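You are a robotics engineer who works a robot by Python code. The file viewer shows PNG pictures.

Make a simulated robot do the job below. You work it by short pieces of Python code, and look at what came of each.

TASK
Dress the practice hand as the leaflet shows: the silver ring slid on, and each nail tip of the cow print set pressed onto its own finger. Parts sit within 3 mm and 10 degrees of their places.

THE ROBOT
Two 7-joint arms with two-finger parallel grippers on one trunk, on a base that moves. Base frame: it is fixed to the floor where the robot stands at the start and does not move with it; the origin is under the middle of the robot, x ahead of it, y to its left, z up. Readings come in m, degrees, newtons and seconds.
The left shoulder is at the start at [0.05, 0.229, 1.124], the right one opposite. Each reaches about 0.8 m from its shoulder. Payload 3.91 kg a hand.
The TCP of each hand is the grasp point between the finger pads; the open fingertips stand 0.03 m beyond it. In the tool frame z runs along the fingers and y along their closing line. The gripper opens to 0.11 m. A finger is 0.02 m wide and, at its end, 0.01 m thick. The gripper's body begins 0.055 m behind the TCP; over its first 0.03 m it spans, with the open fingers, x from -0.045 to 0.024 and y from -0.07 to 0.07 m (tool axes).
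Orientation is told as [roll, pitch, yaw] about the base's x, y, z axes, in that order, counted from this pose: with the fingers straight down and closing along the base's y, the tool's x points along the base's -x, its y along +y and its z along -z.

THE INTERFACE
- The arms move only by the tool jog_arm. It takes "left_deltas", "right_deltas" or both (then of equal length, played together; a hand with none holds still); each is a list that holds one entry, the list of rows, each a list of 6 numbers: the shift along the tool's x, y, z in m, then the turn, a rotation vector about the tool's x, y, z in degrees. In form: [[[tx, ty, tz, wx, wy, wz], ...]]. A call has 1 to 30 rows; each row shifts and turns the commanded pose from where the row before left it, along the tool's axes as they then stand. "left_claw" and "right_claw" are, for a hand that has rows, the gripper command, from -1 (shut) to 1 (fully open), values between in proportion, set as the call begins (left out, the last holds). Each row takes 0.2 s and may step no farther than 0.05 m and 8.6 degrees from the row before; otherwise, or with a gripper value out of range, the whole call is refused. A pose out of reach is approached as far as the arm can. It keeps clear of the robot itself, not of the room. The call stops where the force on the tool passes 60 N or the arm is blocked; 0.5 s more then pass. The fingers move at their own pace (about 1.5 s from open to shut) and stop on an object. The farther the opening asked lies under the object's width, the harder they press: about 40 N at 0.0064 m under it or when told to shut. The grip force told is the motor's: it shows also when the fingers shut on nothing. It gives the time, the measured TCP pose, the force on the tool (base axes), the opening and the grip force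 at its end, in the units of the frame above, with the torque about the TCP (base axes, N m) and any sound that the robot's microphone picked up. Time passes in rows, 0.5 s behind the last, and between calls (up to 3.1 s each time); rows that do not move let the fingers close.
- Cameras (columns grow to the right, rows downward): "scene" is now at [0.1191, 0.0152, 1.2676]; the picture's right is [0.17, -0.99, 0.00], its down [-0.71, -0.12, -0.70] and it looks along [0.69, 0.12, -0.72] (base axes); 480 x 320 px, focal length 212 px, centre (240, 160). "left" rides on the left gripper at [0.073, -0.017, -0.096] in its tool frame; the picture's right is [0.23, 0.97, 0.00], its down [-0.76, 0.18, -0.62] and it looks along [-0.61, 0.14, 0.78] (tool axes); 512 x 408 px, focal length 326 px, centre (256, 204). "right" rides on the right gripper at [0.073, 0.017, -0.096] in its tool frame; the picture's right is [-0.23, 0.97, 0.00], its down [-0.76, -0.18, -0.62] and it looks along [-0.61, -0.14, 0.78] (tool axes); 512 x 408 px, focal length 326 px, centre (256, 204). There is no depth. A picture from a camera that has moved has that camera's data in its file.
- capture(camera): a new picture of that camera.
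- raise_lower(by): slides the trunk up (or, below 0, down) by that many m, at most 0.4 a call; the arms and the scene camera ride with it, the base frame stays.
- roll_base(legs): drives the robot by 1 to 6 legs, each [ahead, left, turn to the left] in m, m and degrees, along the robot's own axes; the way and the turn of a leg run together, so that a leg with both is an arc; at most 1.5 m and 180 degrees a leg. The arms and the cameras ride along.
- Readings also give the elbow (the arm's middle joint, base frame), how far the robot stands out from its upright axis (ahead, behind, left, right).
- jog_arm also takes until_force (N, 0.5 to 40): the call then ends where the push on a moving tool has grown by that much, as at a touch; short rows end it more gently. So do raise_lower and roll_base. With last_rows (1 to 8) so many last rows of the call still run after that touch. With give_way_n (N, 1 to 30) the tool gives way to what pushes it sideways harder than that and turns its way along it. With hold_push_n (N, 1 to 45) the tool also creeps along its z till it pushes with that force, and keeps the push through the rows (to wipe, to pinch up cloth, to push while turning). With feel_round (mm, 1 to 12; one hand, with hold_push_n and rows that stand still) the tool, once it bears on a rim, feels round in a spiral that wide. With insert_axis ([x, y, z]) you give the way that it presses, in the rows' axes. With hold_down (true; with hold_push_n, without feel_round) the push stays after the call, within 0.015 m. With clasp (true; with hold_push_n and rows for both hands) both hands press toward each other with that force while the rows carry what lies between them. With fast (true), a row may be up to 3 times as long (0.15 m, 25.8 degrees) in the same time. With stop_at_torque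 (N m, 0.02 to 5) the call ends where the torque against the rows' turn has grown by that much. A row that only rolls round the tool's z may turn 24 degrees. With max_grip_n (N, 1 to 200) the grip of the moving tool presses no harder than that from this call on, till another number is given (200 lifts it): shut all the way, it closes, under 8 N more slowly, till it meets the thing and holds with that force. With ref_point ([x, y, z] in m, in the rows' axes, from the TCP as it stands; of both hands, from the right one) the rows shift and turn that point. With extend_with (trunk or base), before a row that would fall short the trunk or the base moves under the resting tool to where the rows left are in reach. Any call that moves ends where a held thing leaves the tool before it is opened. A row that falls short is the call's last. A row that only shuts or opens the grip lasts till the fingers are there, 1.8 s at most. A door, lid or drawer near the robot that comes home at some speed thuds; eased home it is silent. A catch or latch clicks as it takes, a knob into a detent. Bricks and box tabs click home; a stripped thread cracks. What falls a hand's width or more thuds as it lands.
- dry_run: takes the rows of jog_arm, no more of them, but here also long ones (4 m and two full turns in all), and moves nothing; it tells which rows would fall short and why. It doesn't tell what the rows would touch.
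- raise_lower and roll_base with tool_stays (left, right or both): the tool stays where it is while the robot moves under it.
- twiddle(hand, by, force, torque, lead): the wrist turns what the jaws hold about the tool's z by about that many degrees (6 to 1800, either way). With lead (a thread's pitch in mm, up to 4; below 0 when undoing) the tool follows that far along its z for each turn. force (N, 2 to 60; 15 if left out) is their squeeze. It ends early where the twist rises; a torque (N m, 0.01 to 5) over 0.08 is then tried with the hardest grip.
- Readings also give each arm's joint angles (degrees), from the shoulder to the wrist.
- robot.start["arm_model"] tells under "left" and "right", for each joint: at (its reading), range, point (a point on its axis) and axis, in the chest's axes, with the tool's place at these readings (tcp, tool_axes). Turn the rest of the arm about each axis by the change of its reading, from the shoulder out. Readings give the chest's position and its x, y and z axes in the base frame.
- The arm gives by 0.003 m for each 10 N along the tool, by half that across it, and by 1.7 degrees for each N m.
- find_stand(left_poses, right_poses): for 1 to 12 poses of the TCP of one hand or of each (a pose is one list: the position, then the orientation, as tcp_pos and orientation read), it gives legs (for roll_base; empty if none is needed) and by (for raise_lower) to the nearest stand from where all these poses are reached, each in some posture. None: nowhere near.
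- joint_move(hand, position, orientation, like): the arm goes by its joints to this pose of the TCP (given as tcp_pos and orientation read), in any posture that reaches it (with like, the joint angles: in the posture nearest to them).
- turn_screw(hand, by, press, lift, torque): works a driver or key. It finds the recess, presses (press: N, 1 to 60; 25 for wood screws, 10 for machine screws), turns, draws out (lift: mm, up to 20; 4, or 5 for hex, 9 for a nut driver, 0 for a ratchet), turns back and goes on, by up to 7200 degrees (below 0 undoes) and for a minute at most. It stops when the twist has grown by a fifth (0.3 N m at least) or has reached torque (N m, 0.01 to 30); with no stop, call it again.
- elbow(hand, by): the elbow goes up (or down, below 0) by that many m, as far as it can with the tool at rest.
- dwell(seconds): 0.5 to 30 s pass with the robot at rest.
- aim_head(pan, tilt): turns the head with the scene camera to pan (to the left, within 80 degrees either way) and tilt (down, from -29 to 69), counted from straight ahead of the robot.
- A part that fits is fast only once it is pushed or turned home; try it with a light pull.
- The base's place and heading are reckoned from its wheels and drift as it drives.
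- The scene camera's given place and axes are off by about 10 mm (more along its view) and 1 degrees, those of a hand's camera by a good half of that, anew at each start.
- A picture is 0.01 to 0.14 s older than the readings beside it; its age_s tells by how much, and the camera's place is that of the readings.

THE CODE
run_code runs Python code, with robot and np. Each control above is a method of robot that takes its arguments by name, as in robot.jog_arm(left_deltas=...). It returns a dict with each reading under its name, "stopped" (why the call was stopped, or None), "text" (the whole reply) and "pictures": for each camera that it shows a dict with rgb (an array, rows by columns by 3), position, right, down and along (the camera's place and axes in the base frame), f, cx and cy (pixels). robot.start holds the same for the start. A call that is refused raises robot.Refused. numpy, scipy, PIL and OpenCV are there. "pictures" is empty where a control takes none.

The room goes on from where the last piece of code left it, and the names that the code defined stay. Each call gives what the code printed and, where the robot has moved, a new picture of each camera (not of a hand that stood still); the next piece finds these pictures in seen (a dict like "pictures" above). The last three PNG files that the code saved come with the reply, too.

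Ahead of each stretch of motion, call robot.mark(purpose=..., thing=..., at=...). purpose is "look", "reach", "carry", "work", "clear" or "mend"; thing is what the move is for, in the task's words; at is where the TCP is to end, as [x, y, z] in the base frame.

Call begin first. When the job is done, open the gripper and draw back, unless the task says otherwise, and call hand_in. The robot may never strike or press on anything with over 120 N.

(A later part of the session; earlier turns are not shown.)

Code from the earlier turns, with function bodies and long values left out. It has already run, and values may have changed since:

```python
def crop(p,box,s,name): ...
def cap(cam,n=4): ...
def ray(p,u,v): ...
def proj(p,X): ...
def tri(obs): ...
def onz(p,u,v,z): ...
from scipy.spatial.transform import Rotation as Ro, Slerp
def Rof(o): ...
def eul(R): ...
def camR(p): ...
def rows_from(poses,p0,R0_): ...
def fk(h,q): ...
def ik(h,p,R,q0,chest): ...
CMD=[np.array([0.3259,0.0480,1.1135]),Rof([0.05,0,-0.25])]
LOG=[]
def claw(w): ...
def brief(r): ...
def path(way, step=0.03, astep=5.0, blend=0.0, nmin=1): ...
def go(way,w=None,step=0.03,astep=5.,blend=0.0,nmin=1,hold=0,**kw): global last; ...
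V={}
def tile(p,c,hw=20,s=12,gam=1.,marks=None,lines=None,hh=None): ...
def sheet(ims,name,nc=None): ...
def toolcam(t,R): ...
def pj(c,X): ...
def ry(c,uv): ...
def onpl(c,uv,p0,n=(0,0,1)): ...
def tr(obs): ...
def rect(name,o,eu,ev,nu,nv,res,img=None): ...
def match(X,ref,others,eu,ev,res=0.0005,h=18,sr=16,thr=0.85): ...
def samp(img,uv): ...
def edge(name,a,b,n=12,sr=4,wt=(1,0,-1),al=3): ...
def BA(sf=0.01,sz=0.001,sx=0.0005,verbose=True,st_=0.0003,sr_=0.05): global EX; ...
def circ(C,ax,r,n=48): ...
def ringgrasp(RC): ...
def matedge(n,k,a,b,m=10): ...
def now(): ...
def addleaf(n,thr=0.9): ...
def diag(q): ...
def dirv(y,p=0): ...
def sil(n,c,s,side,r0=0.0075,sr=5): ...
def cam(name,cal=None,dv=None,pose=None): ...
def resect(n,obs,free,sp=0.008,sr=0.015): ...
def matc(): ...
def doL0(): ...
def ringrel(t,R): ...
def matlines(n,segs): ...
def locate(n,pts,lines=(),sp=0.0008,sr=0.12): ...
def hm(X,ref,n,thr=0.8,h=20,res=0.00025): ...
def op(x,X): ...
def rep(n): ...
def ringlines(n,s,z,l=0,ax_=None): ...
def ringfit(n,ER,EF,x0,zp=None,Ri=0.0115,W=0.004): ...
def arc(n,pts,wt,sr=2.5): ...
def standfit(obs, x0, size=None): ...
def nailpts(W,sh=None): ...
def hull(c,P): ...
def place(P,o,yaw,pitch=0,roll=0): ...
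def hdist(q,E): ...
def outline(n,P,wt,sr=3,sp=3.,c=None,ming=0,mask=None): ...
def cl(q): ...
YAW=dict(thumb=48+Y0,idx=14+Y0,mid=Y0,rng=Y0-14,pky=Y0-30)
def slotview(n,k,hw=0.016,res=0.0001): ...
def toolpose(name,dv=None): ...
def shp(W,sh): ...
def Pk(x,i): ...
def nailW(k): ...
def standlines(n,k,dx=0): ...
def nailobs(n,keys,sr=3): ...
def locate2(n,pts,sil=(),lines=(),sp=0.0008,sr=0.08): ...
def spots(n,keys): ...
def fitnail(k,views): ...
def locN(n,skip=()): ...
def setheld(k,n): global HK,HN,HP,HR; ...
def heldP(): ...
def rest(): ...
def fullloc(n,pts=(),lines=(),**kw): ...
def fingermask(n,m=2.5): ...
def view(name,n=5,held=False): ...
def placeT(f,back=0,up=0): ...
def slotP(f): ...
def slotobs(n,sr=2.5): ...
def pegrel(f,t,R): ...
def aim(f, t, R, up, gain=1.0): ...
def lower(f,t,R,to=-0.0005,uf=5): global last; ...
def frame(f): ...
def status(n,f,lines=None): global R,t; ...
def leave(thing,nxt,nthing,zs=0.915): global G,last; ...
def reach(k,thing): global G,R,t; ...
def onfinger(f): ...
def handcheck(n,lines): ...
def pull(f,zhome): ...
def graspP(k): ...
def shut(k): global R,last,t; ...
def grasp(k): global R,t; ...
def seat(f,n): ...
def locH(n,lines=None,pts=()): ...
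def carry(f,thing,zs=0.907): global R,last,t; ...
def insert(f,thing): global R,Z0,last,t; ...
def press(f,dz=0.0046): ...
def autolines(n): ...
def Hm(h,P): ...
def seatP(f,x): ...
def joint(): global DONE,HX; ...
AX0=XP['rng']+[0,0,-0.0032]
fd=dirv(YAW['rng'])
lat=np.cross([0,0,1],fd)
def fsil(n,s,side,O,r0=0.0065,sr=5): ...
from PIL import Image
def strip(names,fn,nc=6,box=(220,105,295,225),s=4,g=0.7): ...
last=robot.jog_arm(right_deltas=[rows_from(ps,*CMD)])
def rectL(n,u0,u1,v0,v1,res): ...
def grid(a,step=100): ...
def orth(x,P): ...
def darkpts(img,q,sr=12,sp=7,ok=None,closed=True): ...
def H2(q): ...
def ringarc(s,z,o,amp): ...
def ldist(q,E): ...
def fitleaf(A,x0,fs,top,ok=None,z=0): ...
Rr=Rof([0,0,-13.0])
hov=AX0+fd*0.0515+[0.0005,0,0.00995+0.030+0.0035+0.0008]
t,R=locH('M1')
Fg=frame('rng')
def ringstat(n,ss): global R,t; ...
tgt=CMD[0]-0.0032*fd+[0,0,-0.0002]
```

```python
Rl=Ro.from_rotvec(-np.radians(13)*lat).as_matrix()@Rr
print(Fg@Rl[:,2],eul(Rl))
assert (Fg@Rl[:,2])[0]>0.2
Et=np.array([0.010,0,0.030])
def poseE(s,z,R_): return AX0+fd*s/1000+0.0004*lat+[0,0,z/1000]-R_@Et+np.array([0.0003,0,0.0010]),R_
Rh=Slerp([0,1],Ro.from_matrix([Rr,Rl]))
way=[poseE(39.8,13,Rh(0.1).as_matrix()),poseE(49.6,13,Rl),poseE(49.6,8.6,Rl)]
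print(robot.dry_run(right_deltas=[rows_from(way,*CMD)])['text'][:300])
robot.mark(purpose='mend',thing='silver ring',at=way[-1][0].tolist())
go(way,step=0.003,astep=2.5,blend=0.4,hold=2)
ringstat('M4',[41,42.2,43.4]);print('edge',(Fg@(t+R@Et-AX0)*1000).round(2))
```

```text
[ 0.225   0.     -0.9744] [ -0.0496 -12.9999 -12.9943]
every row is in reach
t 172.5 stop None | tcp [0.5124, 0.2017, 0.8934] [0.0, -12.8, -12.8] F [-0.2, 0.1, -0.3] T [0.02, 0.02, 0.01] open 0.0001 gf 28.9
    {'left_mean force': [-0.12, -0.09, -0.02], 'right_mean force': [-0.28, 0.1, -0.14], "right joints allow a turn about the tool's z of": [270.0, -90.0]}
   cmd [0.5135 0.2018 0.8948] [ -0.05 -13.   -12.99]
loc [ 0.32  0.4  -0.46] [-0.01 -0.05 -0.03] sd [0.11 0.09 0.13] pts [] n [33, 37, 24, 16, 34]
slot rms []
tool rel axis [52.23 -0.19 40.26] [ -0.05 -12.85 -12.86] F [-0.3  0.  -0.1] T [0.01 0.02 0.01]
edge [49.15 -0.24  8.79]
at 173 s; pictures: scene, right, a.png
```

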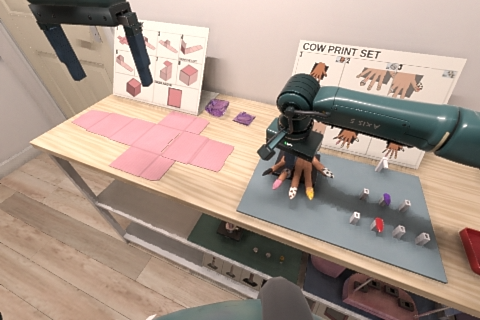

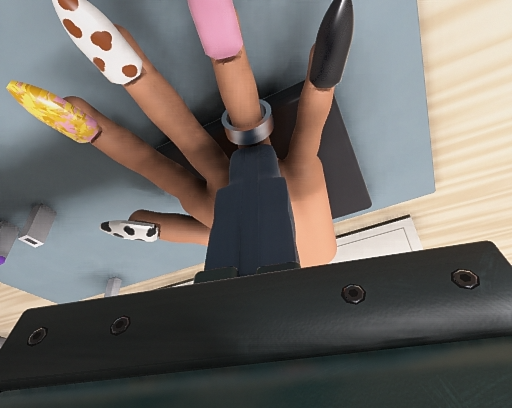

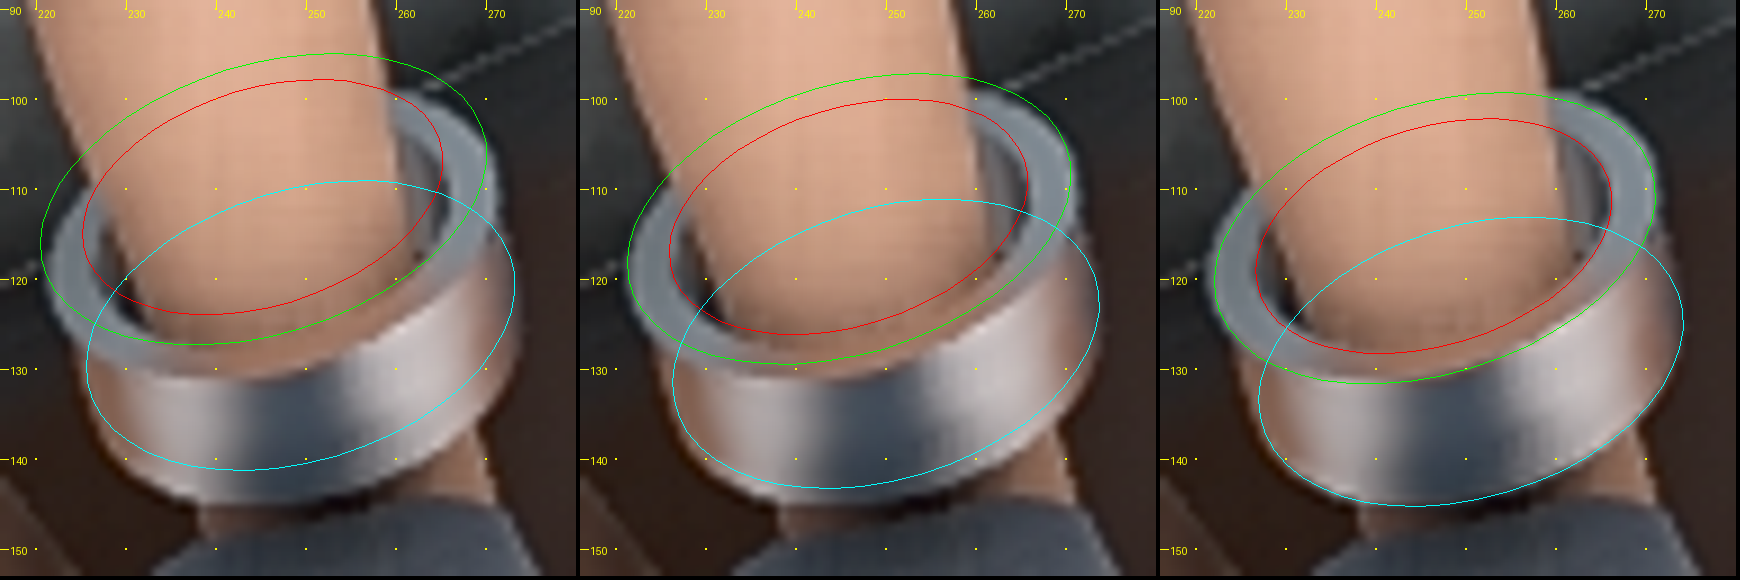

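```python
tgt=CMD[0]-0.0040*fd+[0,0,-0.0008]
robot.mark(purpose='mend',thing='silver ring',at=tgt.tolist())
go([(CMD[0]-0.0012*fd+[0,0,-0.0007],CMD[1]),(tgt,CMD[1])],step=0.0012,hold=2)
ringstat('M5',[40,41.2,42.4]);print('edge',(Fg@(t+R@Et-AX0)*1000).round(2))
```

```text
t 174.0 stop None | tcp [0.5096, 0.2026, 0.893] [0.0, -12.8, -12.8] F [-0.1, 0.5, 0.8] T [-0.01, 0.02, -0.03] open 0.0001 gf 29.5
    {'left_mean force': [-0.07, 0.01, 0.04], 'right_mean force': [0.02, -0.13, 1.02], "right joints allow a turn about the tool's z of": [270.0, -90.0]}
   cmd [0.5096 0.2027 0.894 ] [ -0.05 -13.   -12.99]
loc [-0.47  0.01  0.29] [-0.01 -0.05 -0.01] sd [0.11 0.08 0.12] pts [] n [32, 42, 27, 17, 38, 2]
slot rms []
tool rel axis [48.38 -0.21 39.35] [ -0.05 -12.89 -12.91] F [ 0.  -0.1  1. ] T [-0.01  0.02 -0.03]
edge [45.32 -0.26  7.88]
at 174 s; pictures: scene, right, a.png
```

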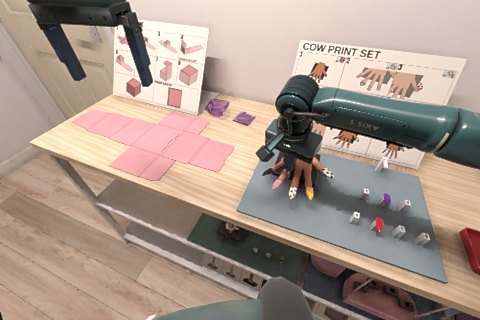

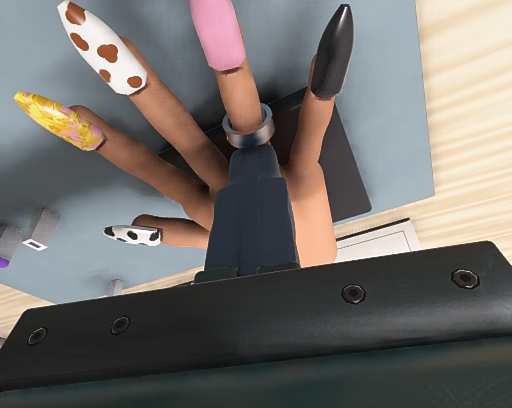

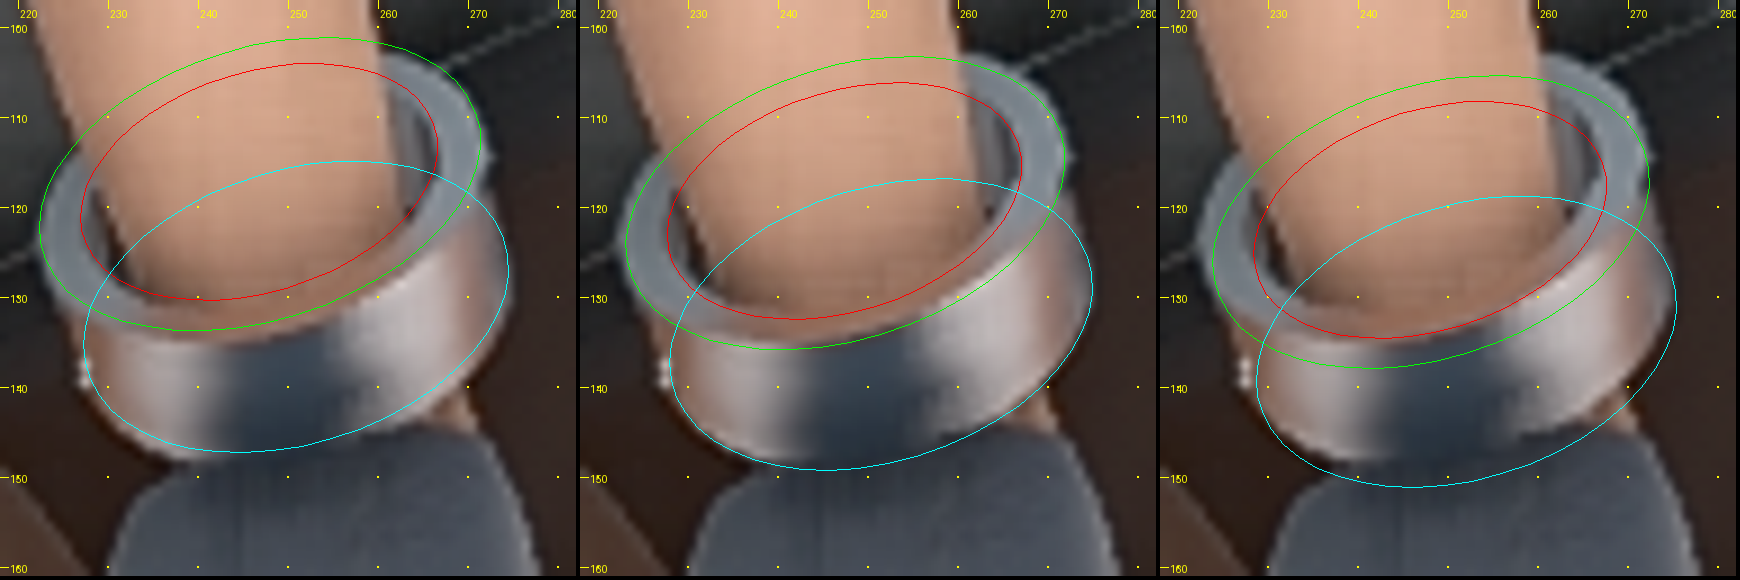

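```python
c0,Rc=CMD[0].copy(),CMD[1].copy()
end=np.array([0.445,0.200,0.985])
robot.mark(purpose='clear',thing='silver ring',at=end.tolist())
ps=[(c0+0.0015*fd+[0,0,0.003],Rc),(c0+0.002*fd+[0,0,0.012],Rc)]
last=robot.jog_arm(right_deltas=[rows_from(ps,*CMD)]);brief(last);CMD[0]=ps[-1][0];LOG.append((CMD[0].copy(),Rc,last))
go([(CMD[0]+[0,0,0.02],Rc),(end,Rr)],w=0.11,step=0.015,blend=1.0)
view('F2',n=10);t,R=locH('F2');c=cam('F2')
q=pj(c,AX0+0.041*fd)
sheet([tile(V['F2'],q,24,12,0.7),tile(V['F2'],q,24,12,0.7,lines=ringlines('F2',41,-1.55))],'a.png')
sheet([tile(V['F2'],pj(c,np.array([0.49,0.175,0.857])),105,5,0.8,lines=[cl(hull(c,onfinger(f))) for f in YAW])],'b.png')
S=cap('scene',12);W=Image.new('RGB',(960,1280));W.paste(Image.fromarray(robot.start['pictures']['scene']['rgb']).resize((960,640),Image.LANCZOS),(0,0));W.paste(Image.fromarray(S['rgb']).resize((960,640),Image.LANCZOS),(0,640));W.save('s.png')
```

```text
t 174.8 stop None | tcp [0.5102, 0.2012, 0.9048] [0.0, -12.8, -12.8] F [0.2, -0.4, -0.1] T [0.01, -0.02, 0.01] open 0.0001 gf 28.4
    {"right joints allow a turn about the tool's z of": [270.0, -90.0]}
t 177.1 stop None | tcp [0.4447, 0.2013, 0.9844] [0.0, 0.0, -13.0] F [-0.2, -0.8, -0.1] T [0.03, 0.04, -0.01] open 0.1099 gf 0.1
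    {"right joints allow a turn about the tool's z of": [250.0, -90.0]}
   cmd [0.445 0.2   0.985] [  0.   0. -13.]
loc [ 0.43 -0.08 -0.05] [ 0.01 -0.01  0.03] sd [0.27 0.18 0.33] pts [] n [18, 19, 20, 12, 19, 11]
slot rms []
at 177 s; pictures: scene, right, a.png, b.png, s.png
```

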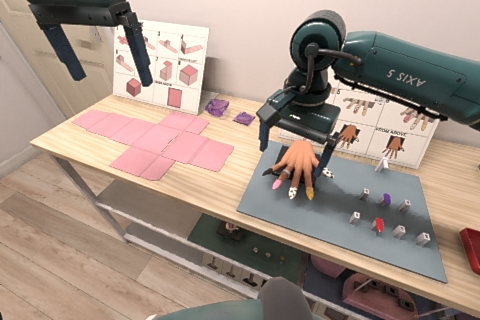

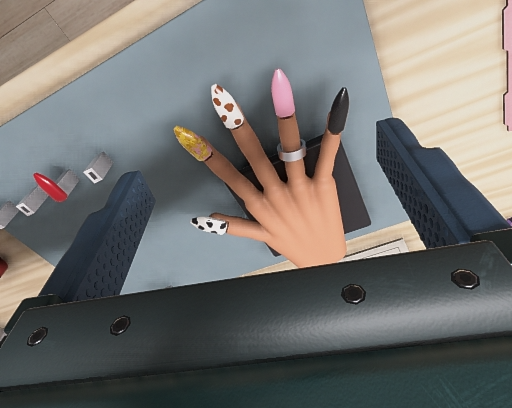

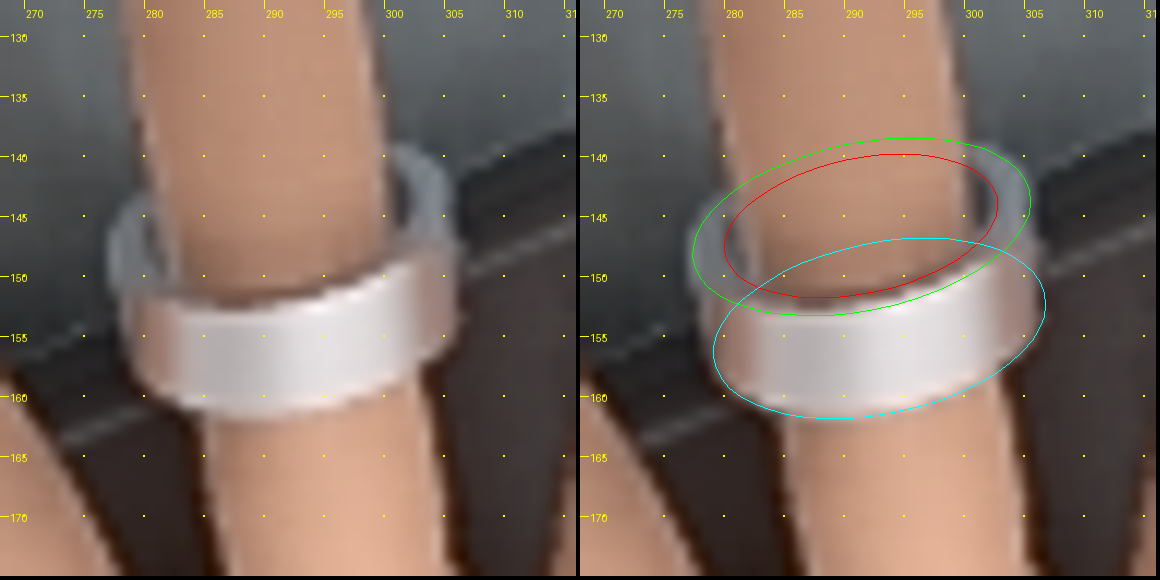

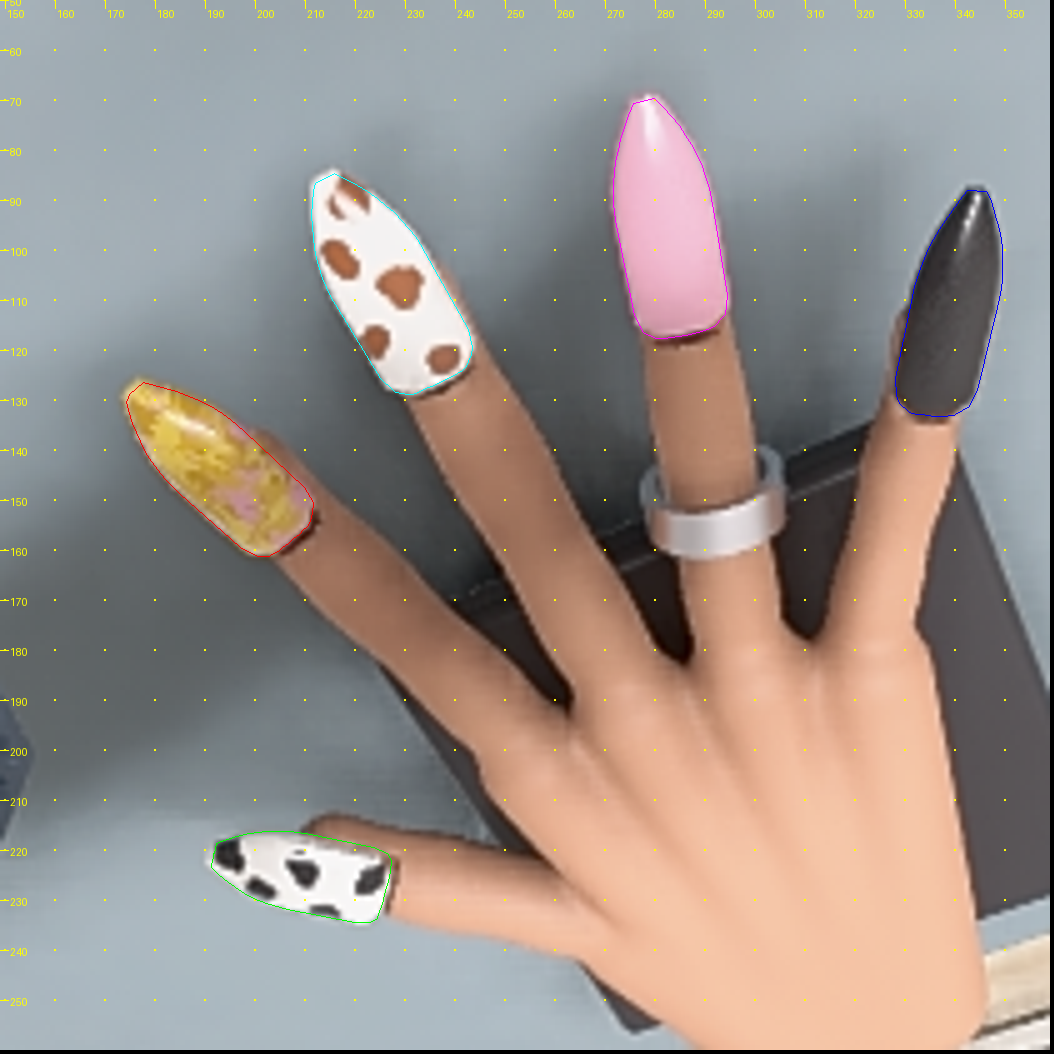

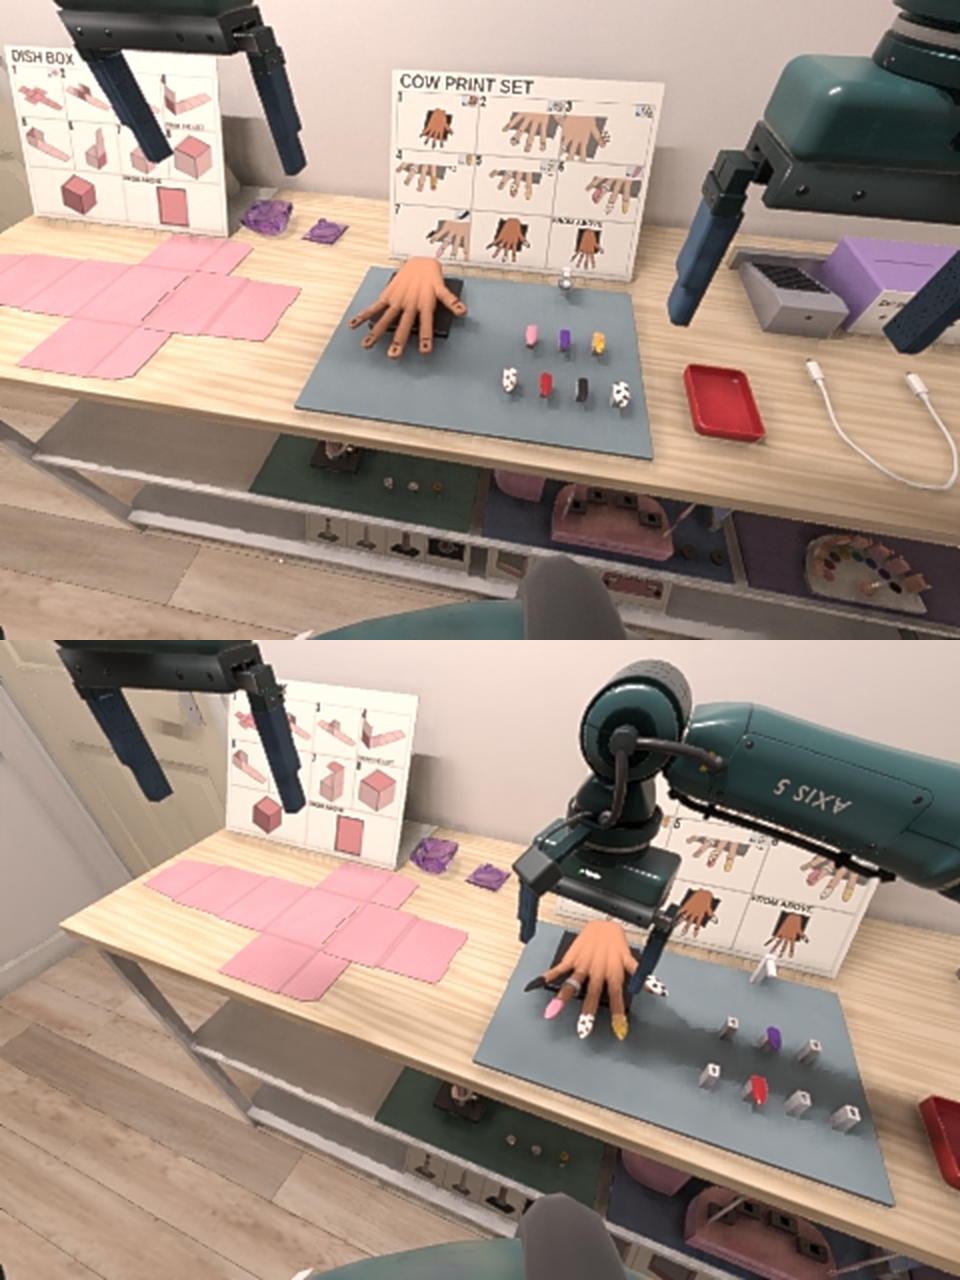

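Request:
hand_in()

```text
Handed in.
```

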